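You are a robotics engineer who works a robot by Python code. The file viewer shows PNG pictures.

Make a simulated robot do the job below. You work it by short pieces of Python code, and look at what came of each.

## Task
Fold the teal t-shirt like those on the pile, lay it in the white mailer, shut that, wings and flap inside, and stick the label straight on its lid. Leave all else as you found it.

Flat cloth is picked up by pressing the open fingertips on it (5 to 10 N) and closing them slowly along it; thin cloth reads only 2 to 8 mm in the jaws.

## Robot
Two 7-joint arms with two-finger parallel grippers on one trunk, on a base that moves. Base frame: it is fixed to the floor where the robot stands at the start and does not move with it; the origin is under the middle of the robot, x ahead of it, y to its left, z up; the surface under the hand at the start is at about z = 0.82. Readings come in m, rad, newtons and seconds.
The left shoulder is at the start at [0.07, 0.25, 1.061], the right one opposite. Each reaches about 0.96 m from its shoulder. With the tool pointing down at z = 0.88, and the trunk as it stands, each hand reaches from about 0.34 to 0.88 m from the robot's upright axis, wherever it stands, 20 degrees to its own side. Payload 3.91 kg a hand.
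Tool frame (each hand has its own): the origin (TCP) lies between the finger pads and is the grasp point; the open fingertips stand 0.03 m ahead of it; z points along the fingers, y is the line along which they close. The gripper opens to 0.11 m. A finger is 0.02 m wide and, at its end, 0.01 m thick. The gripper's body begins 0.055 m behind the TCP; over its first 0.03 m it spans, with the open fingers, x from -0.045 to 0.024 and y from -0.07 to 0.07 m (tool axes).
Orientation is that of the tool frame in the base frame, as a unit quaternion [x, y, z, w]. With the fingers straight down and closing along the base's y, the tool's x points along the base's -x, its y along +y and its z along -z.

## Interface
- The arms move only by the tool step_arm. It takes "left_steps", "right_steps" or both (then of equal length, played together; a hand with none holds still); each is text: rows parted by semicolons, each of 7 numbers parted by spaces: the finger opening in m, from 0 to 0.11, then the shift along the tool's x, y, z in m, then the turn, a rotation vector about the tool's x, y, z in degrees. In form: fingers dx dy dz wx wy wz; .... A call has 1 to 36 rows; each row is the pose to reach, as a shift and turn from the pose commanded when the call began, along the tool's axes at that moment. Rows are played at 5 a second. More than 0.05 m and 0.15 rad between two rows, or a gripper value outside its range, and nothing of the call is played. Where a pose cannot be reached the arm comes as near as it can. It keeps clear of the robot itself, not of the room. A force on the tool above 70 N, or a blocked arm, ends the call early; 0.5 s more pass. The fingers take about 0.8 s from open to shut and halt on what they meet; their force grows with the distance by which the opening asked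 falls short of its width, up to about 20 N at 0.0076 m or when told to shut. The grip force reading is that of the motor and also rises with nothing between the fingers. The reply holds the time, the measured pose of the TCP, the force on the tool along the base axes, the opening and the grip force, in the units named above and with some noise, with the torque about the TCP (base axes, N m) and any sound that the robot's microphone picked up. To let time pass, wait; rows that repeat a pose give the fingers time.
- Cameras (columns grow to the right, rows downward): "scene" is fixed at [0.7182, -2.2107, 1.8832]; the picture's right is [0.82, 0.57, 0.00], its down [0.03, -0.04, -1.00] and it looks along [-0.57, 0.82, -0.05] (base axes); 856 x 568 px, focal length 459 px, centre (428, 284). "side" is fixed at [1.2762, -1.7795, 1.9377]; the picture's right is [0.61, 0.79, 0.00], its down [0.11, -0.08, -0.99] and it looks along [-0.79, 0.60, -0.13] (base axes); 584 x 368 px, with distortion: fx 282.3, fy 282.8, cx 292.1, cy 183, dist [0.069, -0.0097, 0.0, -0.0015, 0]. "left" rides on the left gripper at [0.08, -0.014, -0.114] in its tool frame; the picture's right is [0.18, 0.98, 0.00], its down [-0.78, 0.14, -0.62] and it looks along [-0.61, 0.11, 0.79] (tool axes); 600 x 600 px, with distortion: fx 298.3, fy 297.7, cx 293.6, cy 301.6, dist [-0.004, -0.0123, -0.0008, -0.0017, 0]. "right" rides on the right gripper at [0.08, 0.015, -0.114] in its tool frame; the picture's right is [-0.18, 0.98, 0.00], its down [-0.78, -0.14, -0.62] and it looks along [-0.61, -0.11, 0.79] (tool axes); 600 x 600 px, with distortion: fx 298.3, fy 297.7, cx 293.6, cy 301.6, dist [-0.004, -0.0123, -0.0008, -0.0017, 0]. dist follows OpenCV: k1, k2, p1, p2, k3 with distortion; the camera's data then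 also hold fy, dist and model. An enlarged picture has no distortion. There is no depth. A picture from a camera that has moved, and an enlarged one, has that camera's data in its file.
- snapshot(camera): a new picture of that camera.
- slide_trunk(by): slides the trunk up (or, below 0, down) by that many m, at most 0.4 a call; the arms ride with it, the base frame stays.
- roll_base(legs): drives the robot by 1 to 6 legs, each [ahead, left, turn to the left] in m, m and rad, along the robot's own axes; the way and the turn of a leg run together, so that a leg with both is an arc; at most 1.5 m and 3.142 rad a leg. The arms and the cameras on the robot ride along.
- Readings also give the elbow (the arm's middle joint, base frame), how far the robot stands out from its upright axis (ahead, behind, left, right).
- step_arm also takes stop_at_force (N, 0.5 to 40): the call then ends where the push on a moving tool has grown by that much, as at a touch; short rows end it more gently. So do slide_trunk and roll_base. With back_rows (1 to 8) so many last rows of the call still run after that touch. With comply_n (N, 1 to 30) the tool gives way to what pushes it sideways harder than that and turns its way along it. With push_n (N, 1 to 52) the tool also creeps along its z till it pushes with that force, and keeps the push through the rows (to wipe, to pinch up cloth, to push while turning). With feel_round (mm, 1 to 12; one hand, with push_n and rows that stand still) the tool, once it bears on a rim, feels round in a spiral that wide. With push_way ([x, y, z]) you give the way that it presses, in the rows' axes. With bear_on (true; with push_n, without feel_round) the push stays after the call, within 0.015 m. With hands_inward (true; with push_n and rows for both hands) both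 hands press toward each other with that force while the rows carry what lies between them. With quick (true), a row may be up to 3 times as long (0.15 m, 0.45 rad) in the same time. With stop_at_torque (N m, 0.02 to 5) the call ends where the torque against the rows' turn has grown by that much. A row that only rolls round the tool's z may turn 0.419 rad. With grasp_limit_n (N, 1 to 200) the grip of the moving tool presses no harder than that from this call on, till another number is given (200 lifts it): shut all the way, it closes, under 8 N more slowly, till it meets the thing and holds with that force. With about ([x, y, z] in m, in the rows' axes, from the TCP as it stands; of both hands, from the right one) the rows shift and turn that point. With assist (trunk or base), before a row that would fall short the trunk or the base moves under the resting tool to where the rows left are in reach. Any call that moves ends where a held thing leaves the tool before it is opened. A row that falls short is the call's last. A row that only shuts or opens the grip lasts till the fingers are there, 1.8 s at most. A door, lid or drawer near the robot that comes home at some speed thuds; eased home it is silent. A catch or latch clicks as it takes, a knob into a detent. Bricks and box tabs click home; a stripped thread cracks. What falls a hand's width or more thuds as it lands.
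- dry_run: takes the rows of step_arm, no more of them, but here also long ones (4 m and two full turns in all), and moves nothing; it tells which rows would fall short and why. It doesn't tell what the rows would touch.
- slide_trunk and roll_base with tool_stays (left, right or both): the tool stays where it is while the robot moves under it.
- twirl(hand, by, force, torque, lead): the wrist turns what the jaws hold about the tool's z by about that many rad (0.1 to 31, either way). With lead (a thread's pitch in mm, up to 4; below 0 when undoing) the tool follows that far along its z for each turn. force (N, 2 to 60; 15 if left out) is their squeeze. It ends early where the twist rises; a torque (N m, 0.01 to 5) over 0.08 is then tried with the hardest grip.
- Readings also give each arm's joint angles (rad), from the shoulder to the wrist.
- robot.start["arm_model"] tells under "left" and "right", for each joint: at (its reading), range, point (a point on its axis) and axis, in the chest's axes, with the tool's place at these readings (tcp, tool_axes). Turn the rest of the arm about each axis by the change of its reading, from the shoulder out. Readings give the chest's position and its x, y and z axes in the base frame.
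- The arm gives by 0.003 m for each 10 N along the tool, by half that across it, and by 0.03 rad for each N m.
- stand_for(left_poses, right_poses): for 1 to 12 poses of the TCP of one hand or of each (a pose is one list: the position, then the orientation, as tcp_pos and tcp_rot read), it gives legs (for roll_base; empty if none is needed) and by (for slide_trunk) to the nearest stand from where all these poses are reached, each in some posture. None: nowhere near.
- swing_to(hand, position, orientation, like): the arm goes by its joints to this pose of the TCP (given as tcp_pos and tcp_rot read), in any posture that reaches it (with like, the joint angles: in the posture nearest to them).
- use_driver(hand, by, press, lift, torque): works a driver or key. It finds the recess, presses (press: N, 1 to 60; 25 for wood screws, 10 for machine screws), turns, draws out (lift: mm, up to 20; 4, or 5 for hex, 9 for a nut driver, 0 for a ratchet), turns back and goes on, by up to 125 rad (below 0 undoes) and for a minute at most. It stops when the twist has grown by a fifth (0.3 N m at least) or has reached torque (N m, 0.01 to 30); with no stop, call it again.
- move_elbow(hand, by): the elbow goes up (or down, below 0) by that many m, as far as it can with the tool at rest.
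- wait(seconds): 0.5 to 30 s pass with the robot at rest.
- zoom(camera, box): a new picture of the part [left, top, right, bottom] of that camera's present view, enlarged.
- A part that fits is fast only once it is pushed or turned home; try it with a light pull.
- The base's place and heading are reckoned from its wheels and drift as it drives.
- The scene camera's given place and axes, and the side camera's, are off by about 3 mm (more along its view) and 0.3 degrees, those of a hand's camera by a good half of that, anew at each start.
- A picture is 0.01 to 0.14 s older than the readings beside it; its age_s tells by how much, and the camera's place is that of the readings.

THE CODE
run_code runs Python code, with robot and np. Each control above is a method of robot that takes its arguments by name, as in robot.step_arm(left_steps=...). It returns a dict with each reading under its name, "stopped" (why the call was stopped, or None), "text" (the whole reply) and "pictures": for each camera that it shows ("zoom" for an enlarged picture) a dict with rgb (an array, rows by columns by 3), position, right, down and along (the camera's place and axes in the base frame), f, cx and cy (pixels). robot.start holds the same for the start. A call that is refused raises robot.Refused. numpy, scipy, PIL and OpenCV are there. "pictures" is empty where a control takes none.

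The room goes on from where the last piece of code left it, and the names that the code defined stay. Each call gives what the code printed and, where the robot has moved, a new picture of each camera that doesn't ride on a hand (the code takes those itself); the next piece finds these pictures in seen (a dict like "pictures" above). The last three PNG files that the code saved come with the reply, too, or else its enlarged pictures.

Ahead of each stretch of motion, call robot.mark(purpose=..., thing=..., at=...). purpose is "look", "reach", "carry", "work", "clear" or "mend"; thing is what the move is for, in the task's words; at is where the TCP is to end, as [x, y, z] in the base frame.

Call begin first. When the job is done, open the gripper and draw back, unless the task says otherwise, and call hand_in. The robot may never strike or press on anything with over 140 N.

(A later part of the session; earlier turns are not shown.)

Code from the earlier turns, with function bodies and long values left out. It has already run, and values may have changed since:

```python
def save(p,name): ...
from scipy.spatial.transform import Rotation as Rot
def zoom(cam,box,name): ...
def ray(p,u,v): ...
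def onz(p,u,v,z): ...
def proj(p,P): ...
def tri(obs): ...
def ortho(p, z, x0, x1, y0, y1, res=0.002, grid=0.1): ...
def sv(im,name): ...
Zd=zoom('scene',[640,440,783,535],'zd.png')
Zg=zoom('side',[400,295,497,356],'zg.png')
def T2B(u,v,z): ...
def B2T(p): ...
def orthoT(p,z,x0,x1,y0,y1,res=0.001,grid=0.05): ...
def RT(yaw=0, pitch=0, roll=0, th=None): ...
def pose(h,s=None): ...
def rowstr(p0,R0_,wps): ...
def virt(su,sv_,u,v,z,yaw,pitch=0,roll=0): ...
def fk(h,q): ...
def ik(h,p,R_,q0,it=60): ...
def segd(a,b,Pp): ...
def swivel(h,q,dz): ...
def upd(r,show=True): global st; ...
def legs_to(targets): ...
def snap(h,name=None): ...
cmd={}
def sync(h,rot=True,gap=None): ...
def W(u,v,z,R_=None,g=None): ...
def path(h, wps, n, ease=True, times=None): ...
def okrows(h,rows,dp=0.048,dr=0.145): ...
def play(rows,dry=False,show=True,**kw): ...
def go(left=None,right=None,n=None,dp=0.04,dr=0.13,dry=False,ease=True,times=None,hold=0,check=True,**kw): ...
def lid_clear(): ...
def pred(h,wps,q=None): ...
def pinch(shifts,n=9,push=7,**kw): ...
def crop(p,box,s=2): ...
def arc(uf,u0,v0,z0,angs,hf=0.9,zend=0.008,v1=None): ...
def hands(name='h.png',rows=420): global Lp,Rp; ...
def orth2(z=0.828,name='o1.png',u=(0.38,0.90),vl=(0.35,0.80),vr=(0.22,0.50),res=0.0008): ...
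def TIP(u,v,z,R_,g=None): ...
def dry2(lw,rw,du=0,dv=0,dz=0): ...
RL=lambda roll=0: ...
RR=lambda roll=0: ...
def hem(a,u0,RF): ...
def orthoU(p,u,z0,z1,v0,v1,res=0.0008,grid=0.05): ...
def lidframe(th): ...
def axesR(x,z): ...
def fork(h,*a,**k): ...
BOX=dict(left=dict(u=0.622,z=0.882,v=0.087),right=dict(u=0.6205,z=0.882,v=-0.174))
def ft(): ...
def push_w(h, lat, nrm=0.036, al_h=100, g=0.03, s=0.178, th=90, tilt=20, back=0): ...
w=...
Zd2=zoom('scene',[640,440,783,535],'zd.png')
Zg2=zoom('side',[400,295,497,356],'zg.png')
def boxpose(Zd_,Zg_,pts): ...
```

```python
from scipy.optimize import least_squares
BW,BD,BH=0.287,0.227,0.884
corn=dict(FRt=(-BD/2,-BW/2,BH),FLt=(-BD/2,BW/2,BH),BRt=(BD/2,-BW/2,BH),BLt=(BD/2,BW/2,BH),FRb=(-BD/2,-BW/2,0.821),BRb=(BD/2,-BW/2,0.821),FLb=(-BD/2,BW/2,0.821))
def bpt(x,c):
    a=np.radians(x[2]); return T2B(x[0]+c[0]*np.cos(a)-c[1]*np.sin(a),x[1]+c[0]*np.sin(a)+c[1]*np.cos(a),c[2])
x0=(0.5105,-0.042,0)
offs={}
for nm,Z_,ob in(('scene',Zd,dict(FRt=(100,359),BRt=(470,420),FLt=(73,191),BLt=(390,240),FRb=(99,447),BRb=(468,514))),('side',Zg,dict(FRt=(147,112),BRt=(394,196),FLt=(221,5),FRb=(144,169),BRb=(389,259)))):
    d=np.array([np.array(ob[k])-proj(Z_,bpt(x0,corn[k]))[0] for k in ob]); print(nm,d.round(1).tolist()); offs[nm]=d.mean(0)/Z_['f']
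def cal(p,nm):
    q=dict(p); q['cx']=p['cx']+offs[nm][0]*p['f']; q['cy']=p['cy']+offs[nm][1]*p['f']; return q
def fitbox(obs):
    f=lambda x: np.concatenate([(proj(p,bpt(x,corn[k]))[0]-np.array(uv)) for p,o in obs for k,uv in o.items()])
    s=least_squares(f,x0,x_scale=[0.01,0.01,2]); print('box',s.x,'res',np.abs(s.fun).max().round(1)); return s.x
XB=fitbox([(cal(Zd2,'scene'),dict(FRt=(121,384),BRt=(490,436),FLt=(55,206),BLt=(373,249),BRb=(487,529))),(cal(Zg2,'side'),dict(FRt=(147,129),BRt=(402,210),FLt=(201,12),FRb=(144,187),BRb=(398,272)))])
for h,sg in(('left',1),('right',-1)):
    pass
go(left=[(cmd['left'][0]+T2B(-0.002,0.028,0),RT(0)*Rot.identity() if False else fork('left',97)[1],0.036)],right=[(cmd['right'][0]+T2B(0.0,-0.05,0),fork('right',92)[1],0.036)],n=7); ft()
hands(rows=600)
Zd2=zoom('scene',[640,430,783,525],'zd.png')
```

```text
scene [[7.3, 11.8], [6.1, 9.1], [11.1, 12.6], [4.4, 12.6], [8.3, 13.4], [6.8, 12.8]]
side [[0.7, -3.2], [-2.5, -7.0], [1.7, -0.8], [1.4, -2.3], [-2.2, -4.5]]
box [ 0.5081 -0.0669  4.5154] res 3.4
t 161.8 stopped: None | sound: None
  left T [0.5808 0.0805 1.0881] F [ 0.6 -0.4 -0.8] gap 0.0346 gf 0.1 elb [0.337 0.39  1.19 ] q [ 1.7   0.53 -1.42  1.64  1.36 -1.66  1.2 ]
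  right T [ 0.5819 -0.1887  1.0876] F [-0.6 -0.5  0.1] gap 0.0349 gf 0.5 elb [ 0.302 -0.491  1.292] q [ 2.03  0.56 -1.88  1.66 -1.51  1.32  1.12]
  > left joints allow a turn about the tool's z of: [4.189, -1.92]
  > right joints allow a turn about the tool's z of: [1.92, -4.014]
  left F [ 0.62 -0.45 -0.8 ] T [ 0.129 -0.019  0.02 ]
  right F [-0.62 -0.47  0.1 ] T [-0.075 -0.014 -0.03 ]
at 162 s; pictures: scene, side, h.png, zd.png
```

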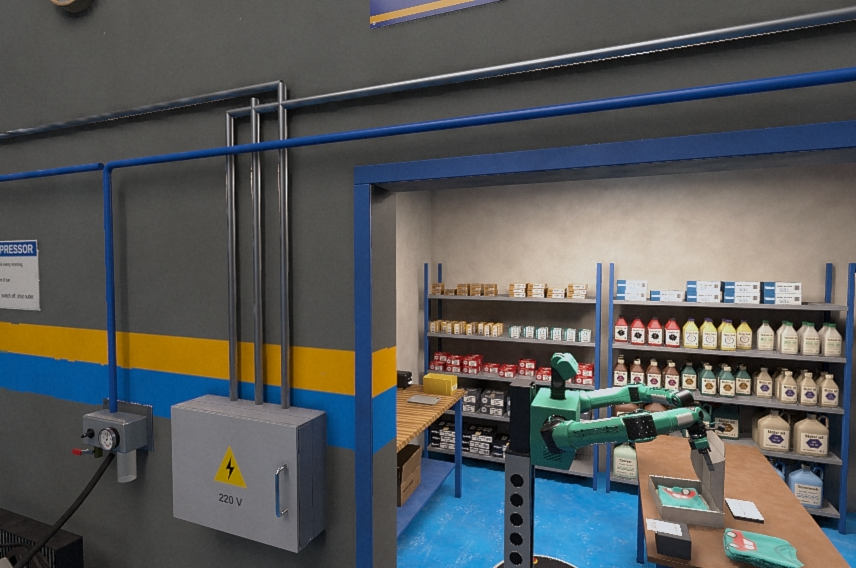

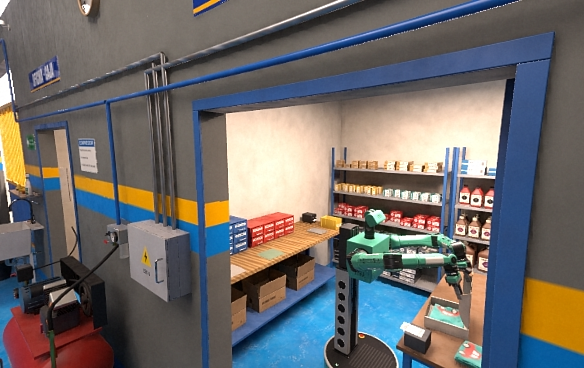

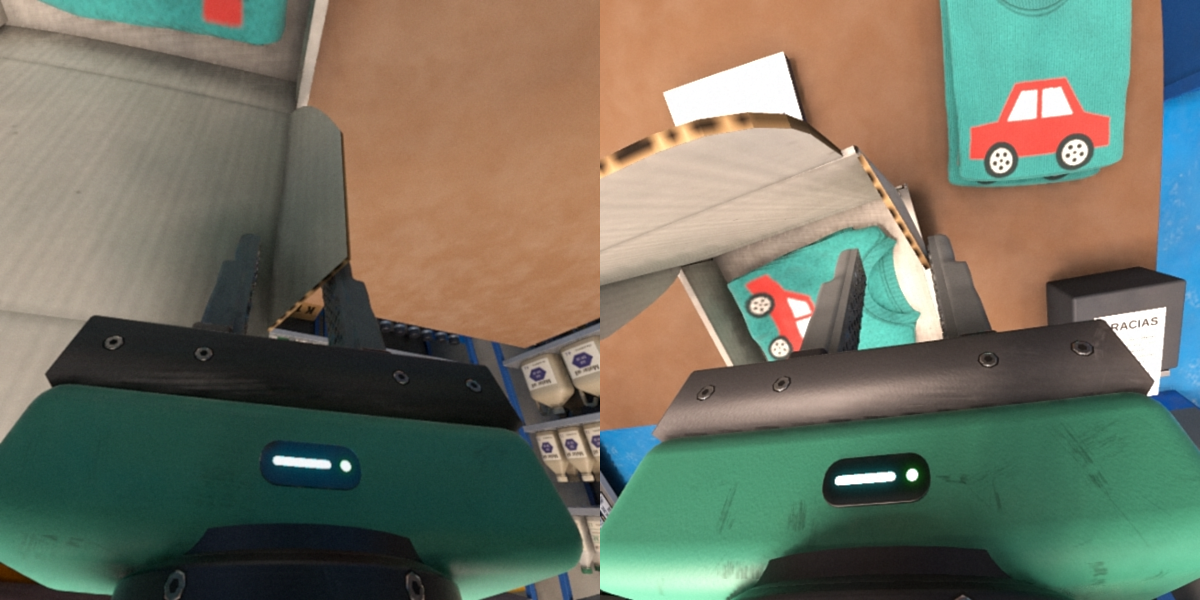

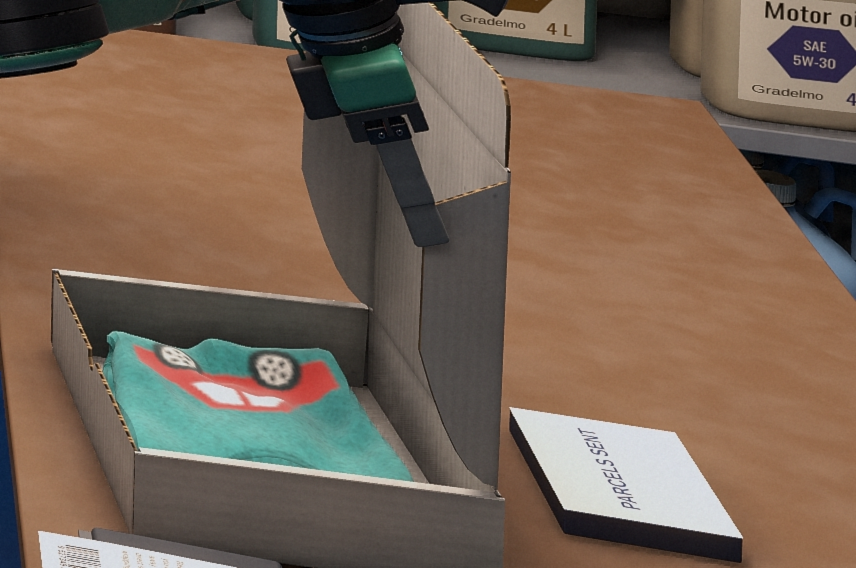

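```python
Zg2=zoom('side',[400,295,497,356],'zg.png')
c=B2T(onz(Rp,260,156,1.103));k=B2T(onz(Rp,328,266,1.08)); print('R',c,k,np.linalg.norm((k-c)[:2]),np.degrees(np.arctan2(-(k-c)[0],-(k-c)[1])))
c=B2T(onz(Lp,272,330,1.10));k=B2T(onz(Lp,348,257,1.08)); print('L',c,k,np.linalg.norm((k-c)[:2]),np.degrees(np.arctan2(-(k-c)[0],(k-c)[1])))
a=zoom('left',[250,220,400,370],'za.png');a=zoom('right',[230,130,380,280],'zb.png')
```

```text
R [ 0.6368 -0.1889  1.103 ] [ 0.5877 -0.2065  1.08  ] 0.052124040413403225 70.30601584605517
L [0.604  0.0759 1.1   ] [0.5603 0.098  1.08  ] 0.04895864641541 63.171684349355964
at 162 s; pictures: zg.png, za.png, zb.png
```

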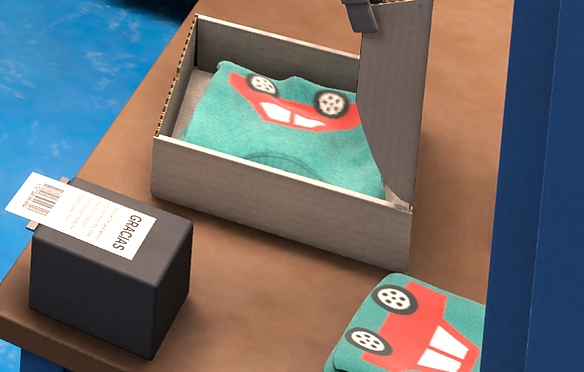

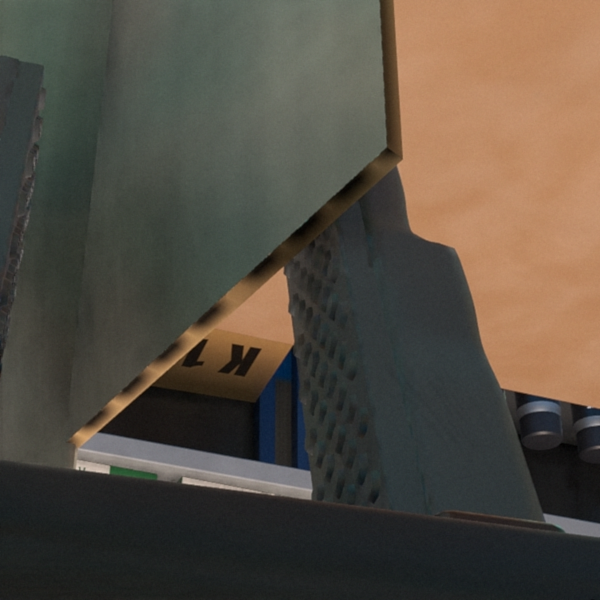

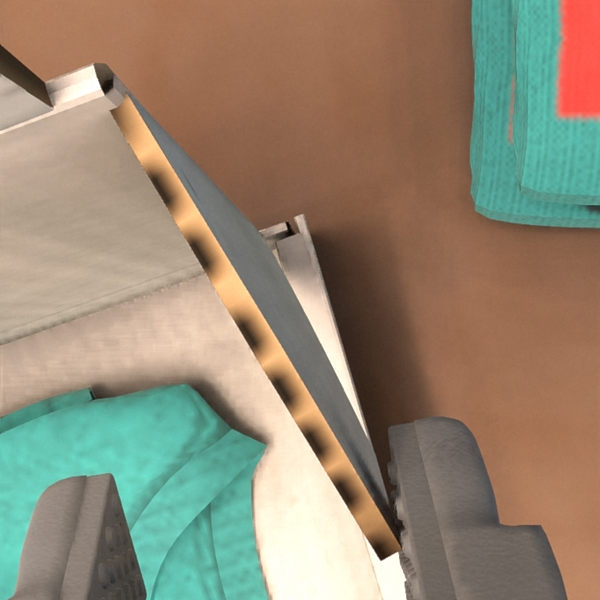

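```python
Zd2=zoom('scene',[640,440,783,535],'zd.png')
XB=fitbox([(cal(Zd2,'scene'),dict(FRt=(134,390),BRt=(504,436),FLt=(52,209),BLt=(369,249))),(cal(Zg2,'side'),dict(FRt=(154,136),BRt=(413,210),FLt=(195,14),FRb=(151,193),BRb=(408,273)))])
print('R BR corner',B2T(onz(Rp,306,183,0.884)),B2T(bpt(XB,corn['BRt'])))
print('L BL corner',B2T(onz(Lp,308,106,0.884)),B2T(bpt(XB,corn['BLt'])))
def hinge_from(x):
    a=np.radians(x[2]); d=0.1105
    return np.array([x[0]+d*np.cos(a),x[1]+d*np.sin(a),x[2]])
HG=hinge_from(XB); print('hinge',HG)
HW=0.1305; HZ=0.882
def frame(H,th):
    a=np.radians(H[2]); f=np.array([np.cos(a),np.sin(a),0]); l=np.array([-np.sin(a),np.cos(a),0]); t=np.radians(th)
    es=-f*np.cos(t)+np.array([0,0,np.sin(t)]); en=-f*np.sin(t)-np.array([0,0,np.cos(t)])
    return np.array([H[0],H[1],HZ]),es,en,l,f
def fork2(h,H,al,r=0.036,s=0.178,th=90,tilt=20,g=None,back=0,al_h=None):
    sg=1 if h=='left' else -1; o,es,en,l,f=frame(H,th); t=np.radians(tilt)
    er=lambda a: sg*l*np.cos(np.radians(a))+en*np.sin(np.radians(a))
    e2=er(al if al_h is None else al_h)
    z=-(es*np.cos(t)+e2*np.sin(t)); x=e2*np.cos(t)-es*np.sin(t)
    p=o+sg*HW*l+s*es+r*er(al)-back*z
    return TIP(*p,axesR(x*sg,z),g)
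o,es,en,l,f=frame(HG,90); print(o+HW*l+0.222*es,o-HW*l+0.222*es)
```

```text
box [ 0.5109 -0.069   6.7772] res 5.2
R BR corner [ 0.6398 -0.2022  0.884 ] [ 0.6405 -0.1981  0.884 ]
L BL corner [0.5943 0.0844 0.884 ] [0.6066 0.0869 0.884 ]
hinge [ 0.6206 -0.0559  6.7772]
[0.6052 0.0737 1.104 ] [ 0.636  -0.1855  1.104 ]
at 162 s; pictures: zd.png
```

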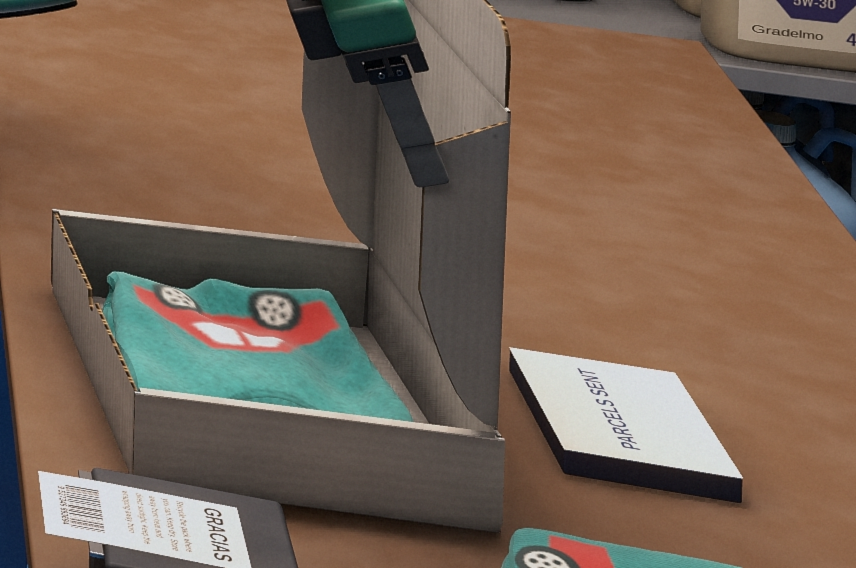

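```python
HG=np.array([0.6206,-0.0565,7.0])
robot.mark(purpose='mend',thing='white mailer (draw it back square by its wings)',at=T2B(0.585,-0.20,1.088).tolist())
go(left=[fork2('left',HG,57,g=0.022,al_h=66),fork2('left',HG,57,g=0.012),fork2('left',HG,57,g=0.0)],right=[fork2('right',HG,74,g=0.022,r=0.04,al_h=82),fork2('right',HG,74,g=0.012),fork2('right',HG,74,g=0.0)],times=[4,6,8],n=8,hold=2,ease=False); ft()
H0=np.array([0.621,-0.043,0.0])
Hm=(HG+H0)/2
go(left=[fork2('left',Hm,57),fork2('left',H0,57)],right=[fork2('right',Hm,65),fork2('right',H0,56)],n=7); ft()
hands(rows=600)
Zd2=zoom('scene',[640,440,783,535],'zd.png');Zg2=zoom('side',[400,295,497,356],'zg.png')
```

```text
t 164.5 stopped: None | sound: None
  left T [0.5627 0.0954 1.0881] F [ 0.1  2.1 -0.8] gap 0.0022 gf 20.4 elb [0.313 0.431 1.174] q [ 1.66  0.65 -1.36  1.72  1.47 -1.53  0.61]
  right T [ 0.5944 -0.2053  1.0879] F [ 0.  -2.7  0.2] gap 0.0022 gf 19.8 elb [ 0.295 -0.518  1.267] q [ 1.97  0.64 -1.81  1.62 -1.45  1.26  0.58]
  > left joints allow a turn about the tool's z of: [3.491, -2.443]
  > right joints allow a turn about the tool's z of: [2.443, -3.491]
  left F [ 0.08  2.14 -0.8 ] T [ 0.015 -0.024  0.11 ]
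  right F [ 0.01 -2.67  0.2 ] T [-0.059 -0.079 -0.13 ]
t 166.2 stopped: None | sound: None
  left T [0.5816 0.1142 1.0883] F [-0.6  2.8 -0.3] gap 0.0022 gf 20.4 elb [0.31  0.437 1.173] q [ 1.66  0.67 -1.36  1.64  1.52 -1.51  0.4 ]
  right T [ 0.5836 -0.2011  1.0881] F [ 0.3 -4.1  0. ] gap 0.0022 gf 20.0 elb [ 0.292 -0.525  1.262] q [ 1.96  0.66 -1.79  1.64 -1.4   1.25  0.38]
  > left joints allow a turn about the tool's z of: [3.316, -2.618]
  > right joints allow a turn about the tool's z of: [2.618, -3.316]
  left F [-0.59  2.8  -0.3 ] T [-0.018  0.055  0.12 ]
  right F [ 0.31 -4.07  0.  ] T [-0.04  -0.042 -0.19 ]
at 166 s; pictures: scene, side, h.png, zd.png, zg.png
```

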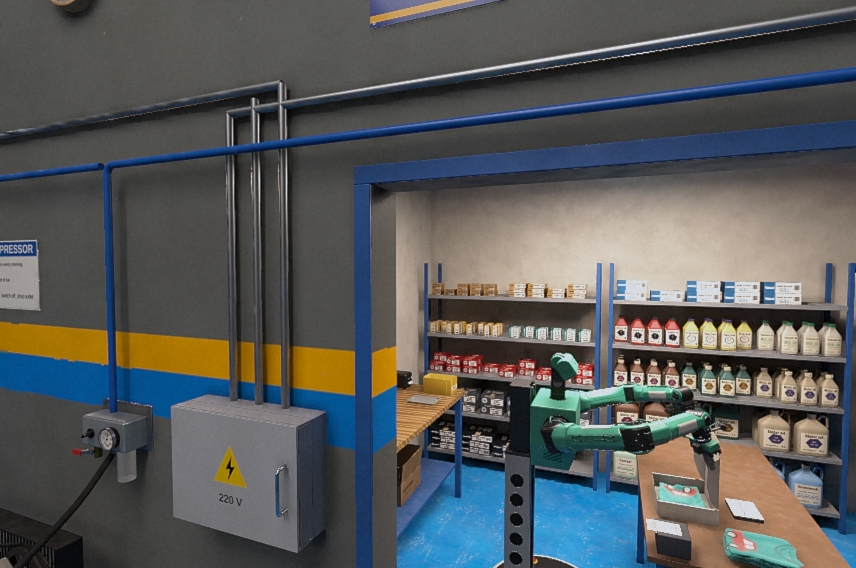

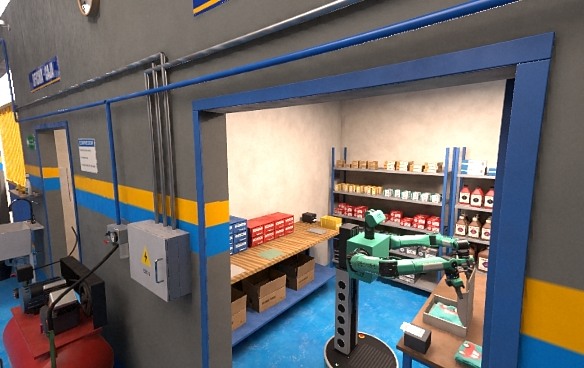

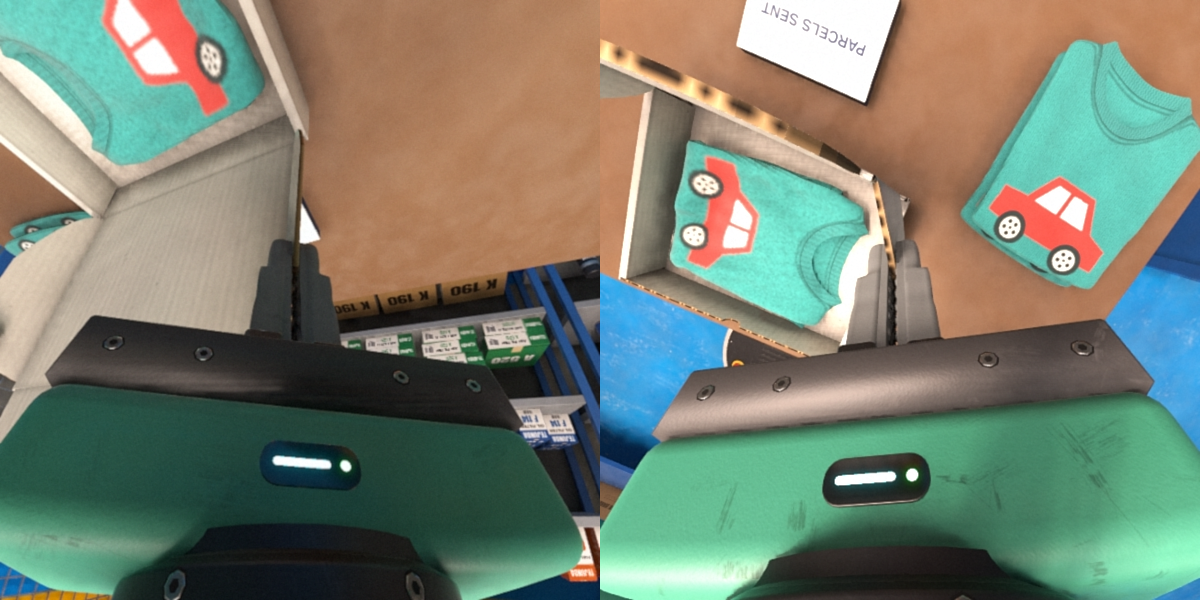

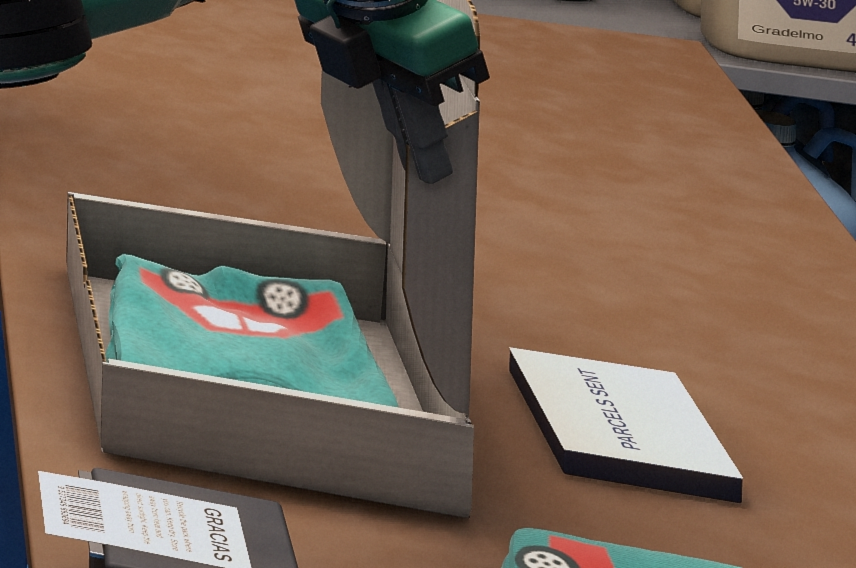

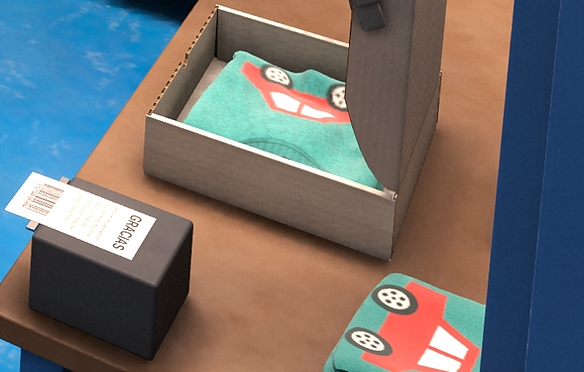

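```python
def flapfork(H,ph,r=0.028,v=0.0,th=90,g=None,ph_h=None,off=0):
    o,es,en,l,f=frame(H,th); ef=lambda a: es*np.cos(np.radians(a))+en*np.sin(np.radians(a))
    a=ph if ph_h is None else ph_h
    p=o+0.222*es+r*ef(ph)+v*l+off*ef(a+90)
    return TIP(*p,axesR(l,-ef(a)),g)
HF=np.array([0.625,-0.043,0.8])
robot.mark(purpose='reach',thing='flap of the white mailer',at=T2B(0.625,-0.035,1.162).tolist())
go(left=[fork2('left',H0,57,g=0.02),fork2('left',H0,55,g=0.026,back=0.07),TIP(0.595,0.075,1.185,RT(-60,roll=-8),0.03),flapfork(HF,0,r=0.08,v=0.008,g=0.03)],times=[2,6,10,14],n=14,ease=False); ft()
hands(rows=600)
Za1=zoom('left',[220,150,380,330],'za.png')
```

```text
t 170.3 stopped: None | sound: None
  left T [ 0.6238 -0.0348  1.2139] F [ 0.6 -0.1  0.2] gap 0.0304 gf 0.1 elb [0.361 0.202 1.281] q [ 1.92  0.04 -1.44  0.8   1.72 -1.91 -0.76]
  right T [ 0.5834 -0.2002  1.0882] F [0.1 0.4 0. ] gap 0.0022 gf 20.3 elb [ 0.292 -0.525  1.263] q [ 1.96  0.66 -1.79  1.64 -1.4   1.25  0.38]
  > left joints allow a turn about the tool's z of: [2.094, -3.84]
  left F [ 0.59 -0.13  0.2 ] T [ 0.027  0.076 -0.01 ]
  right F [0.09 0.39 0.  ] T [-0.066 -0.067 -0.02 ]
at 170 s; pictures: scene, side, h.png, za.png
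```

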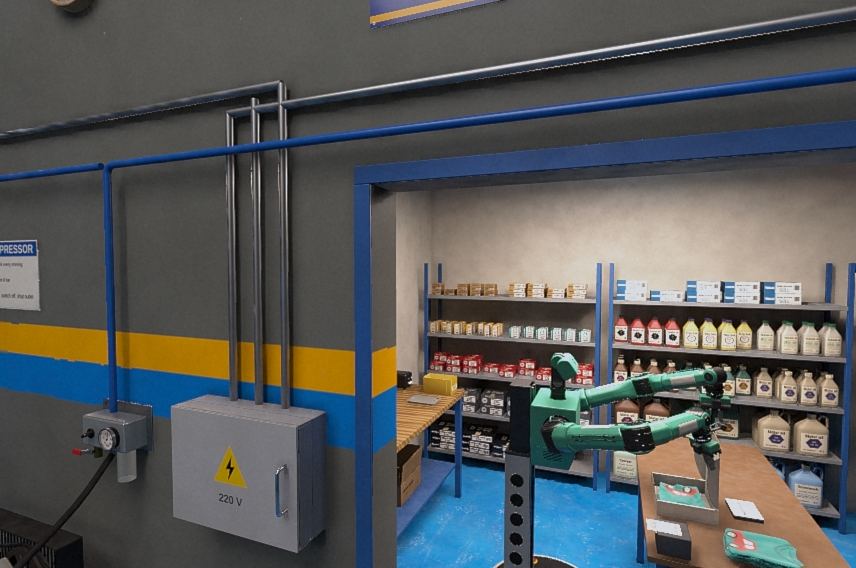

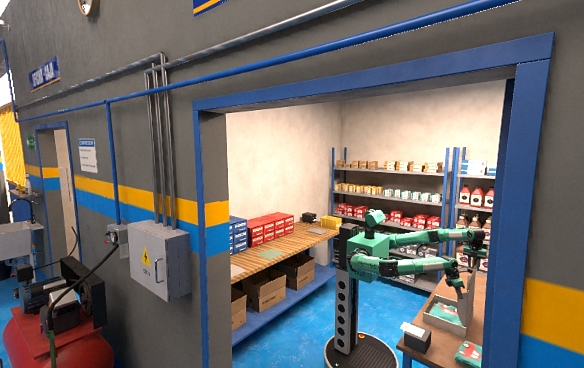

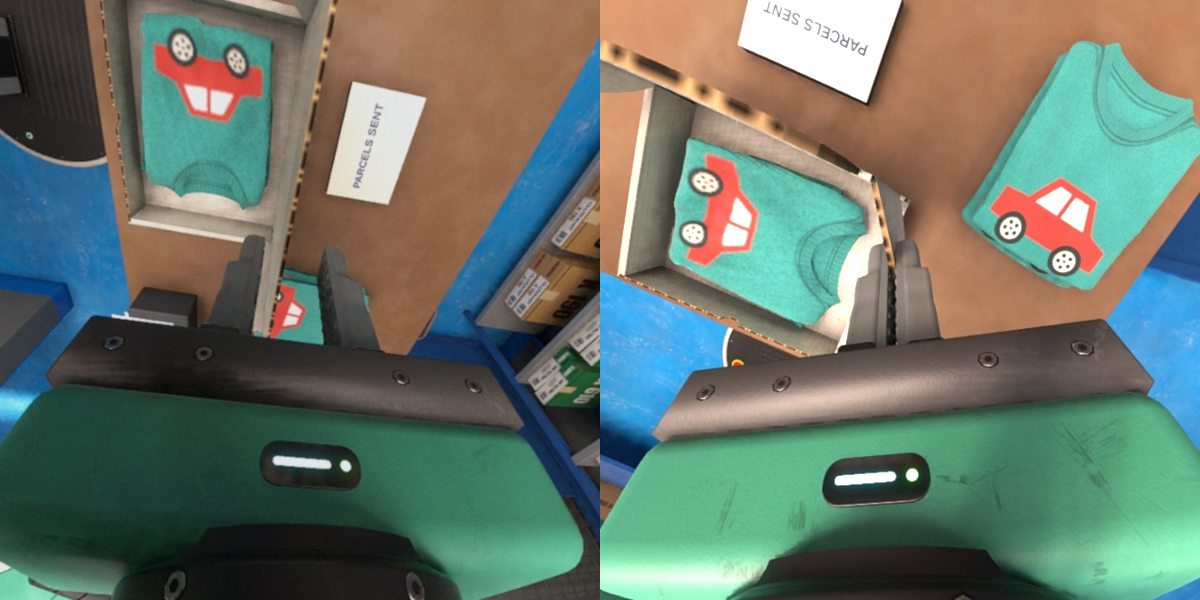

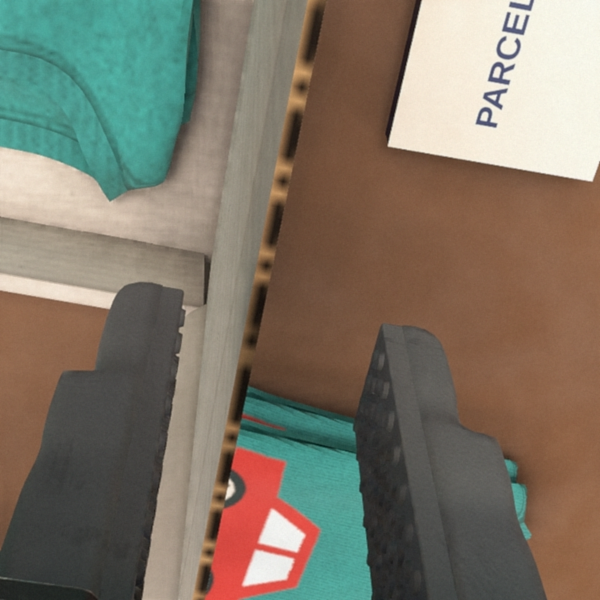

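```python
print(B2T(onz(Za1,316,0,1.161)),B2T(onz(Za1,204,598,1.161)),B2T(onz(Lp,335,0,1.161)))
sync('left',rot=False)
HF=np.array([B2T(onz(Za1,270,250,1.161))[0],-0.043,0.8]); print(HF)
go(left=[flapfork(HF,0,r=0.045,v=0.008,g=0.018),flapfork(HF,0,r=0.028,v=0.008,g=0.0062)],times=[3,5],n=5,hold=1); ft()
robot.mark(purpose='work',thing='flap of the white mailer (fold it in)',at=T2B(0.565,-0.035,1.08).tolist())
ph=list(range(10,81,10))
go(left=[flapfork(HF,a-min(8,a*0.2),v=0.008,ph_h=a) for a in ph],times=ph,n=13); ft()
hands(rows=600)
Zs=zoom('scene',[660,400,770,530],'zs.png')
```

```text
[0.6206 0.0132 1.161 ] [ 0.6217 -0.1142  1.161 ] [0.621  0.0697 1.161 ]
[ 0.6211 -0.043   0.8   ]
t 172.2 stopped: None | sound: None
  left T [ 0.6209 -0.0352  1.1621] F [ 0.5 -0.1  0.3] gap 0.0064 gf 0.0 elb [0.369 0.224 1.255] q [ 1.86  0.1  -1.48  0.93  1.72 -1.83 -0.7 ]
  right T [ 0.5833 -0.2007  1.0882] F [0.2 0.5 0.3] gap 0.0022 gf 19.8 elb [ 0.292 -0.525  1.262] q [ 1.96  0.66 -1.79  1.64 -1.4   1.25  0.38]
  > left joints allow a turn about the tool's z of: [2.269, -3.665]
  left F [ 0.49 -0.11  0.3 ] T [ 0.006  0.07  -0.01 ]
  right F [0.21 0.47 0.3 ] T [-0.001 -0.051  0.   ]
t 175.2 stopped: None | sound: None
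  left T [ 0.5645 -0.0347  1.118 ] F [ 0.2 -1.7 -3.2] gap 0.0045 gf 9.9 elb [0.353 0.324 1.245] q [ 1.86  0.35 -1.84  1.98  0.36 -1.53  0.26]
  right T [ 0.5833 -0.2007  1.0878] F [-0.  -0.6  0.3] gap 0.0022 gf 20.4 elb [ 0.292 -0.526  1.262] q [ 1.96  0.66 -1.79  1.64 -1.4   1.24  0.38]
  > left joints allow a turn about the tool's z of: [4.014, -4.189]
  left F [ 0.23 -1.69 -3.2 ] T [-0.009 -0.131  0.25 ]
  right F [-0.04 -0.61  0.3 ] T [ 0.016 -0.291 -0.06 ]
at 175 s; pictures: scene, side, h.png, zs.png
```

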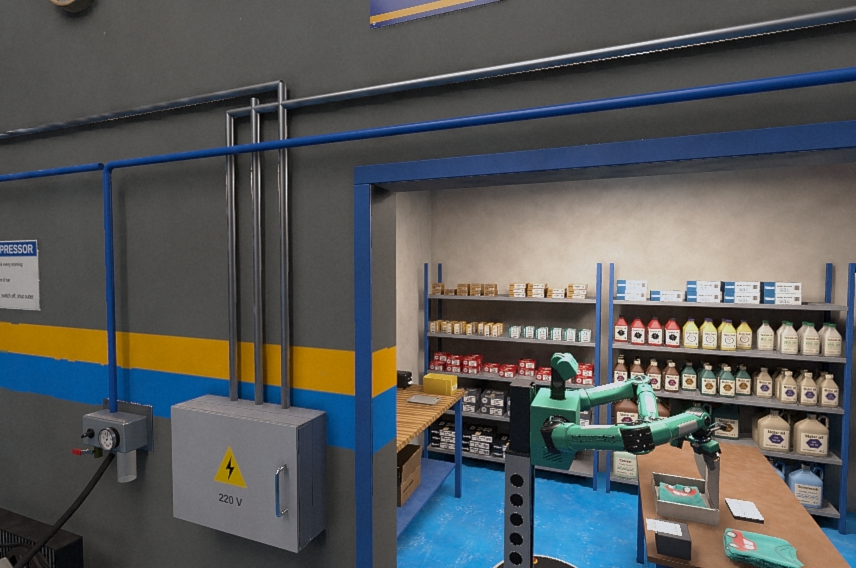

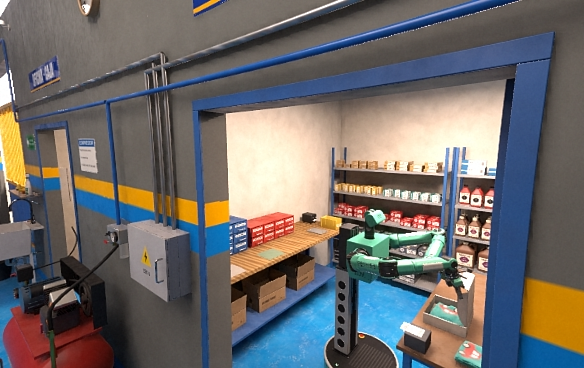

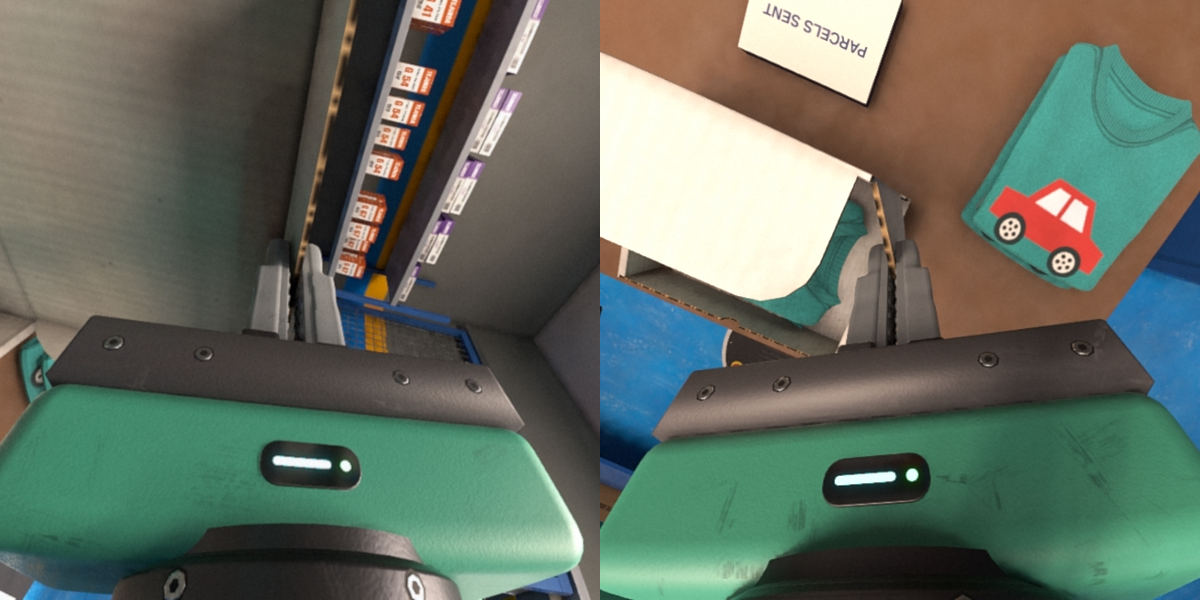

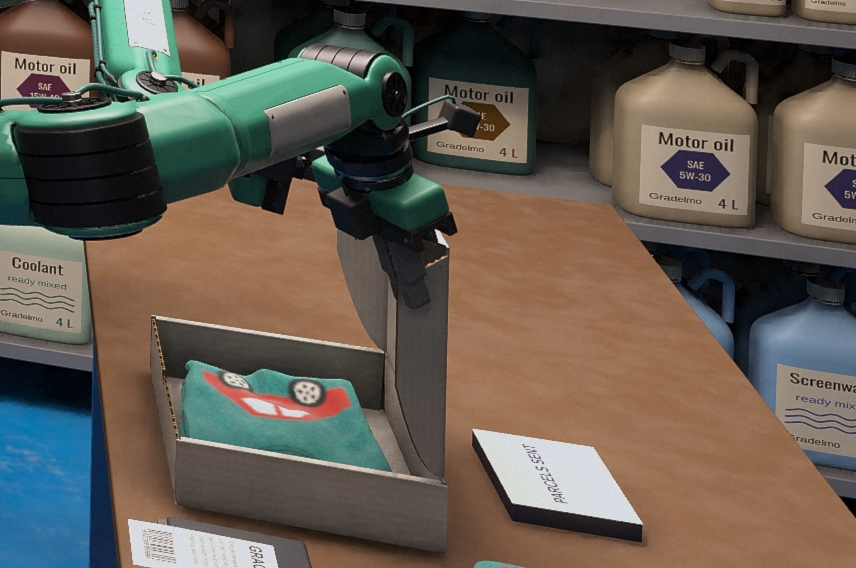

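```python
def flappush(H,ph,r,ph_h,g,v=0.008,th=90):
    o,es,en,l,f=frame(H,th); ef=lambda a: es*np.cos(np.radians(a))+en*np.sin(np.radians(a))
    p=o+0.222*es+r*ef(ph)-0.0012*ef(ph+90)+v*l+g/2*ef(ph_h+90)
    return TIP(*p,axesR(l,-ef(ph_h)),g)
go(left=[flappush(HF,85,0.03,82,0.016),flappush(HF,100,0.032,84,0.028),flappush(HF,115,0.034,86,0.038)],times=[1,2,3],n=7); ft()
hands(rows=600)
Zs=zoom('scene',[660,400,770,530],'zs.png')
```

```text
t 176.9 stopped: None | sound: None
  left T [ 0.5594 -0.035   1.0783] F [ 3.3 -1.9  6.2] gap 0.0368 gf 4.2 elb [0.364 0.311 1.217] q [ 1.79  0.32 -1.94  1.99  0.14 -1.61  0.36]
  right T [ 0.5825 -0.2006  1.0874] F [-2.  -0.6 -0.1] gap 0.0022 gf 19.9 elb [ 0.292 -0.526  1.262] q [ 1.96  0.66 -1.79  1.64 -1.4   1.24  0.38]
  > left joints allow a turn about the tool's z of: [4.014, -4.014]
  left F [ 3.27 -1.87  6.2 ] T [ 0.007 -0.648  0.39 ]
  right F [-1.98 -0.58 -0.1 ] T [ 0.052 -0.402  0.03 ]
at 177 s; pictures: scene, side, h.png, zs.png
```

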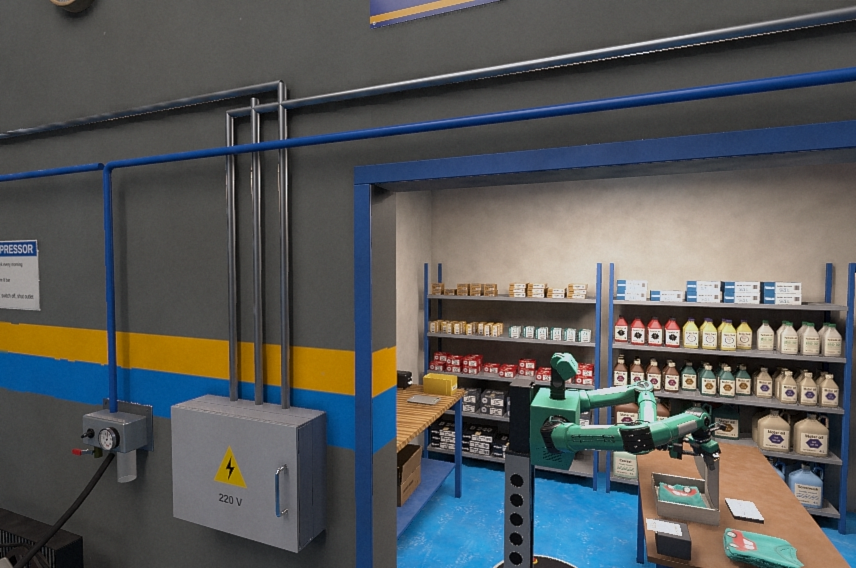

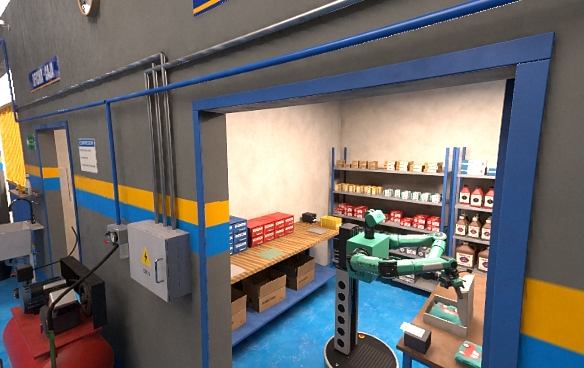

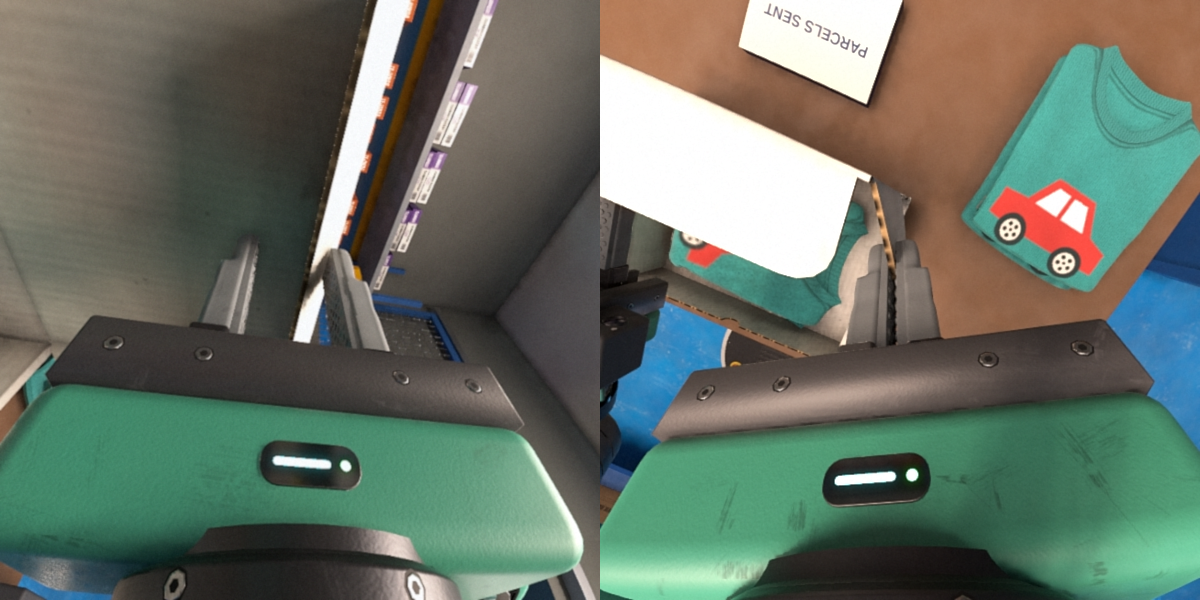

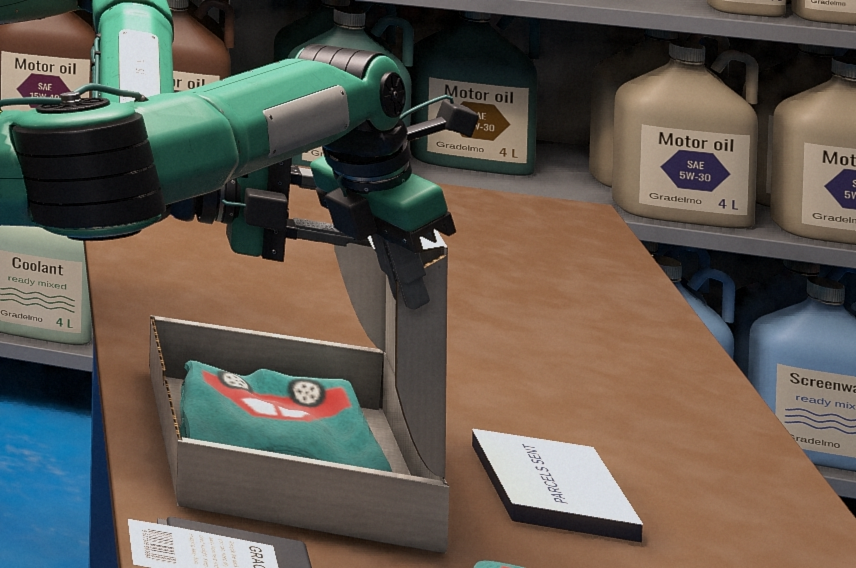

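```python
go(left=[flappush(HF,130,0.034,86,0.042),flappush(HF,143,0.035,86,0.042)],times=[1,2],n=5); ft()
hands(rows=600)
Za1=zoom('left',[230,130,400,330],'za.png')
Zs=zoom('scene',[660,400,770,530],'zs.png')
```

```text
t 178.3 stopped: None | sound: None
  left T [ 0.5667 -0.0351  1.0613] F [-1.3 -3.2  4.7] gap 0.0426 gf 3.8 elb [0.366 0.308 1.209] q [ 1.77  0.31 -1.97  1.96  0.11 -1.6   0.39]
  right T [ 0.5834 -0.2004  1.0877] F [2.1 0.7 0.2] gap 0.0022 gf 19.5 elb [ 0.292 -0.525  1.262] q [ 1.96  0.66 -1.79  1.64 -1.4   1.24  0.38]
  > left joints allow a turn about the tool's z of: [4.014, -4.014]
  left F [-1.34 -3.18  4.7 ] T [ 0.014 -0.752  0.35 ]
  right F [2.12 0.75 0.2 ] T [-0.058 -0.212 -0.06 ]
at 178 s; pictures: scene, side, h.png, za.png, zs.png
```

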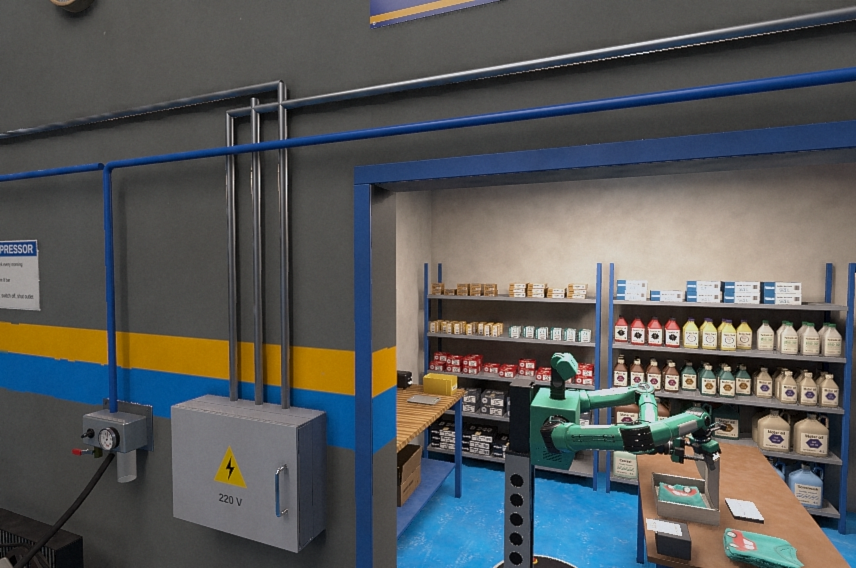

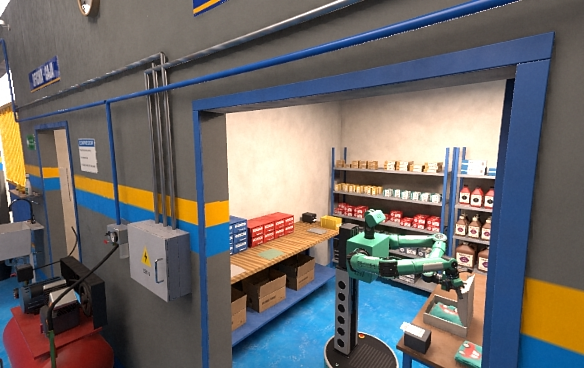

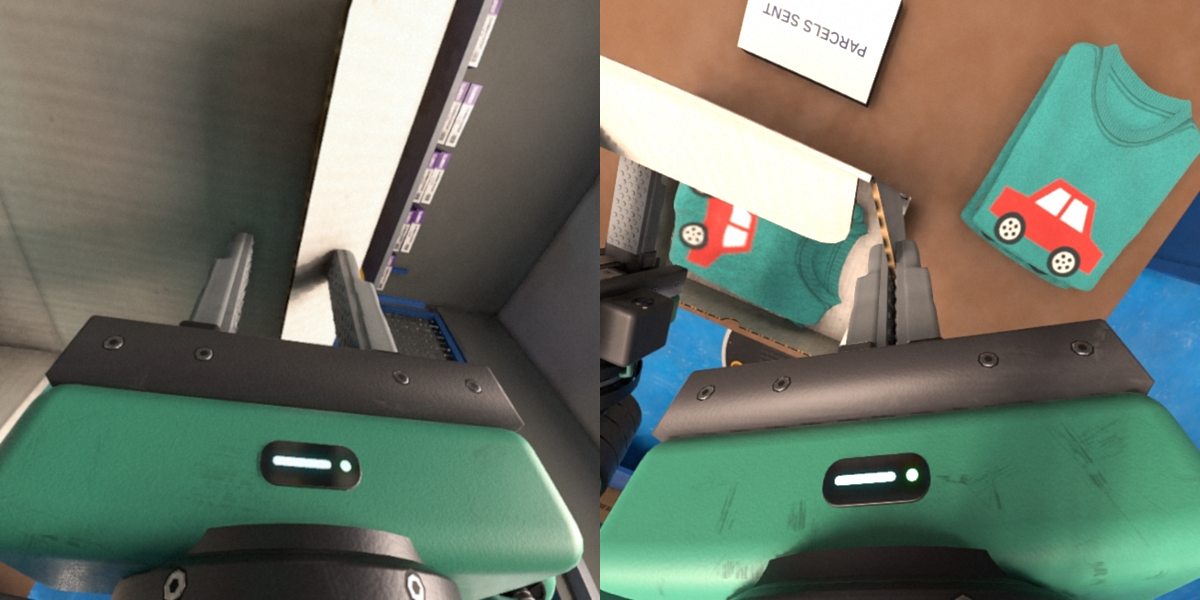

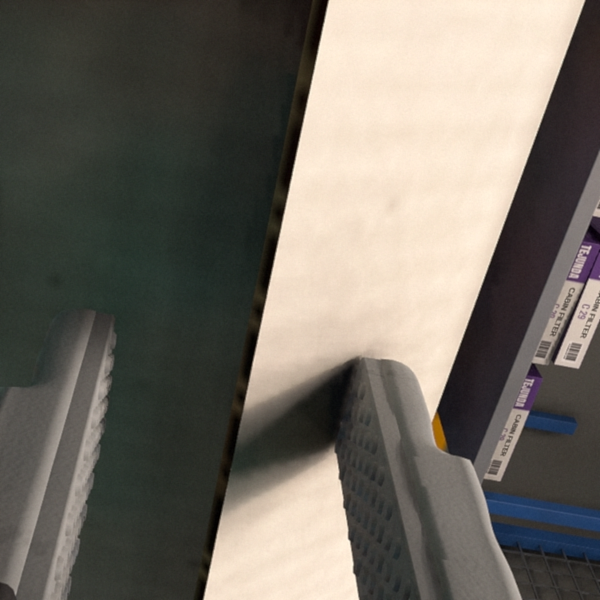

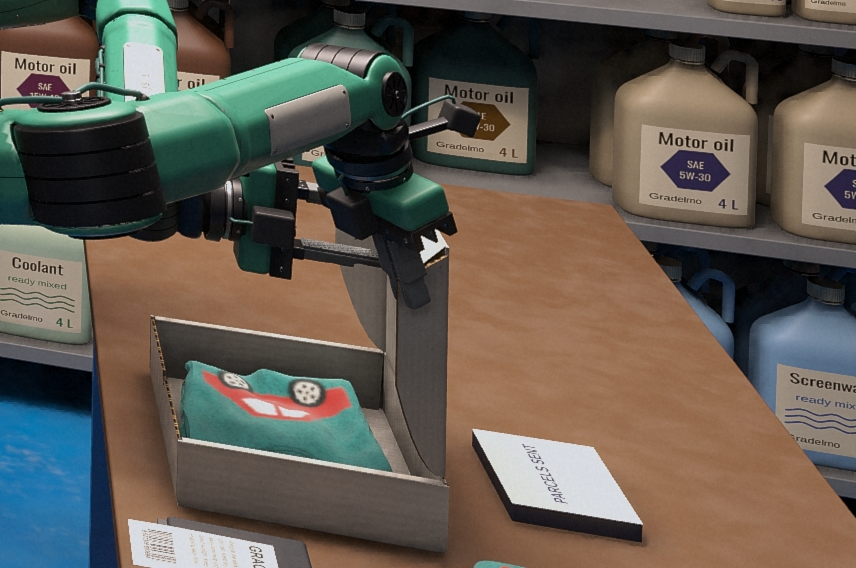

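```python
go(left=[flappush(HF,151,0.036,86,0.042),flappush(HF,158,0.037,86,0.042)],times=[1,2],n=4); ft()
Rq=snap('right')
robot.mark(purpose='clear',thing='flap of the white mailer',at=T2B(0.50,-0.02,1.10).tolist())
go(left=[flappush(HF,135,0.037,86,0.042),flappush(HF,110,0.038,85,0.046),flappush(HF,88,0.042,82,0.052),flappush(HF,80,0.075,78,0.056)],times=[2,4,6,9],n=9); ft()
hands(rows=600); save(Rq,'rq.png')
Zs=zoom('scene',[660,400,770,530],'zs.png')
```

```text
t 179.5 stopped: None | sound: None
  left T [ 0.5733 -0.0353  1.054 ] F [-2.  -2.4  3.1] gap 0.0422 gf 2.7 elb [0.367 0.307 1.204] q [ 1.75  0.31 -1.98  1.94  0.1  -1.58  0.39]
  right T [ 0.5833 -0.2007  1.0879] F [ 2.1 -0.3  0. ] gap 0.0022 gf 20.0 elb [ 0.292 -0.524  1.262] q [ 1.96  0.65 -1.79  1.63 -1.4   1.25  0.38]
  > left joints allow a turn about the tool's z of: [4.014, -4.014]
  left F [-1.99 -2.42  3.1 ] T [-0.046 -0.656  0.33 ]
  right F [ 2.09 -0.27  0.  ] T [-0.095 -0.102 -0.09 ]
t 181.8 stopped: None | sound: None
  left T [ 0.5119 -0.0354  1.0963] F [ 0.7 -2.4 -3.6] gap 0.0557 gf 0.1 elb [0.357 0.319 1.236] q [ 1.83  0.34 -1.84  2.12  0.36 -1.67  0.31]
  right T [ 0.5832 -0.2006  1.0879] F [-0.4  0.2  0.2] gap 0.0022 gf 19.1 elb [ 0.292 -0.525  1.263] q [ 1.96  0.65 -1.79  1.64 -1.4   1.25  0.38]
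  > left joints allow a turn about the tool's z of: [4.189, -4.189]
  left F [ 0.68 -2.41 -3.6 ] T [ 0.08  -0.459  0.31 ]
  right F [-0.37  0.19  0.2 ] T [-0.073 -0.096 -0.02 ]
at 182 s; pictures: scene, side, h.png, rq.png, zs.png
```

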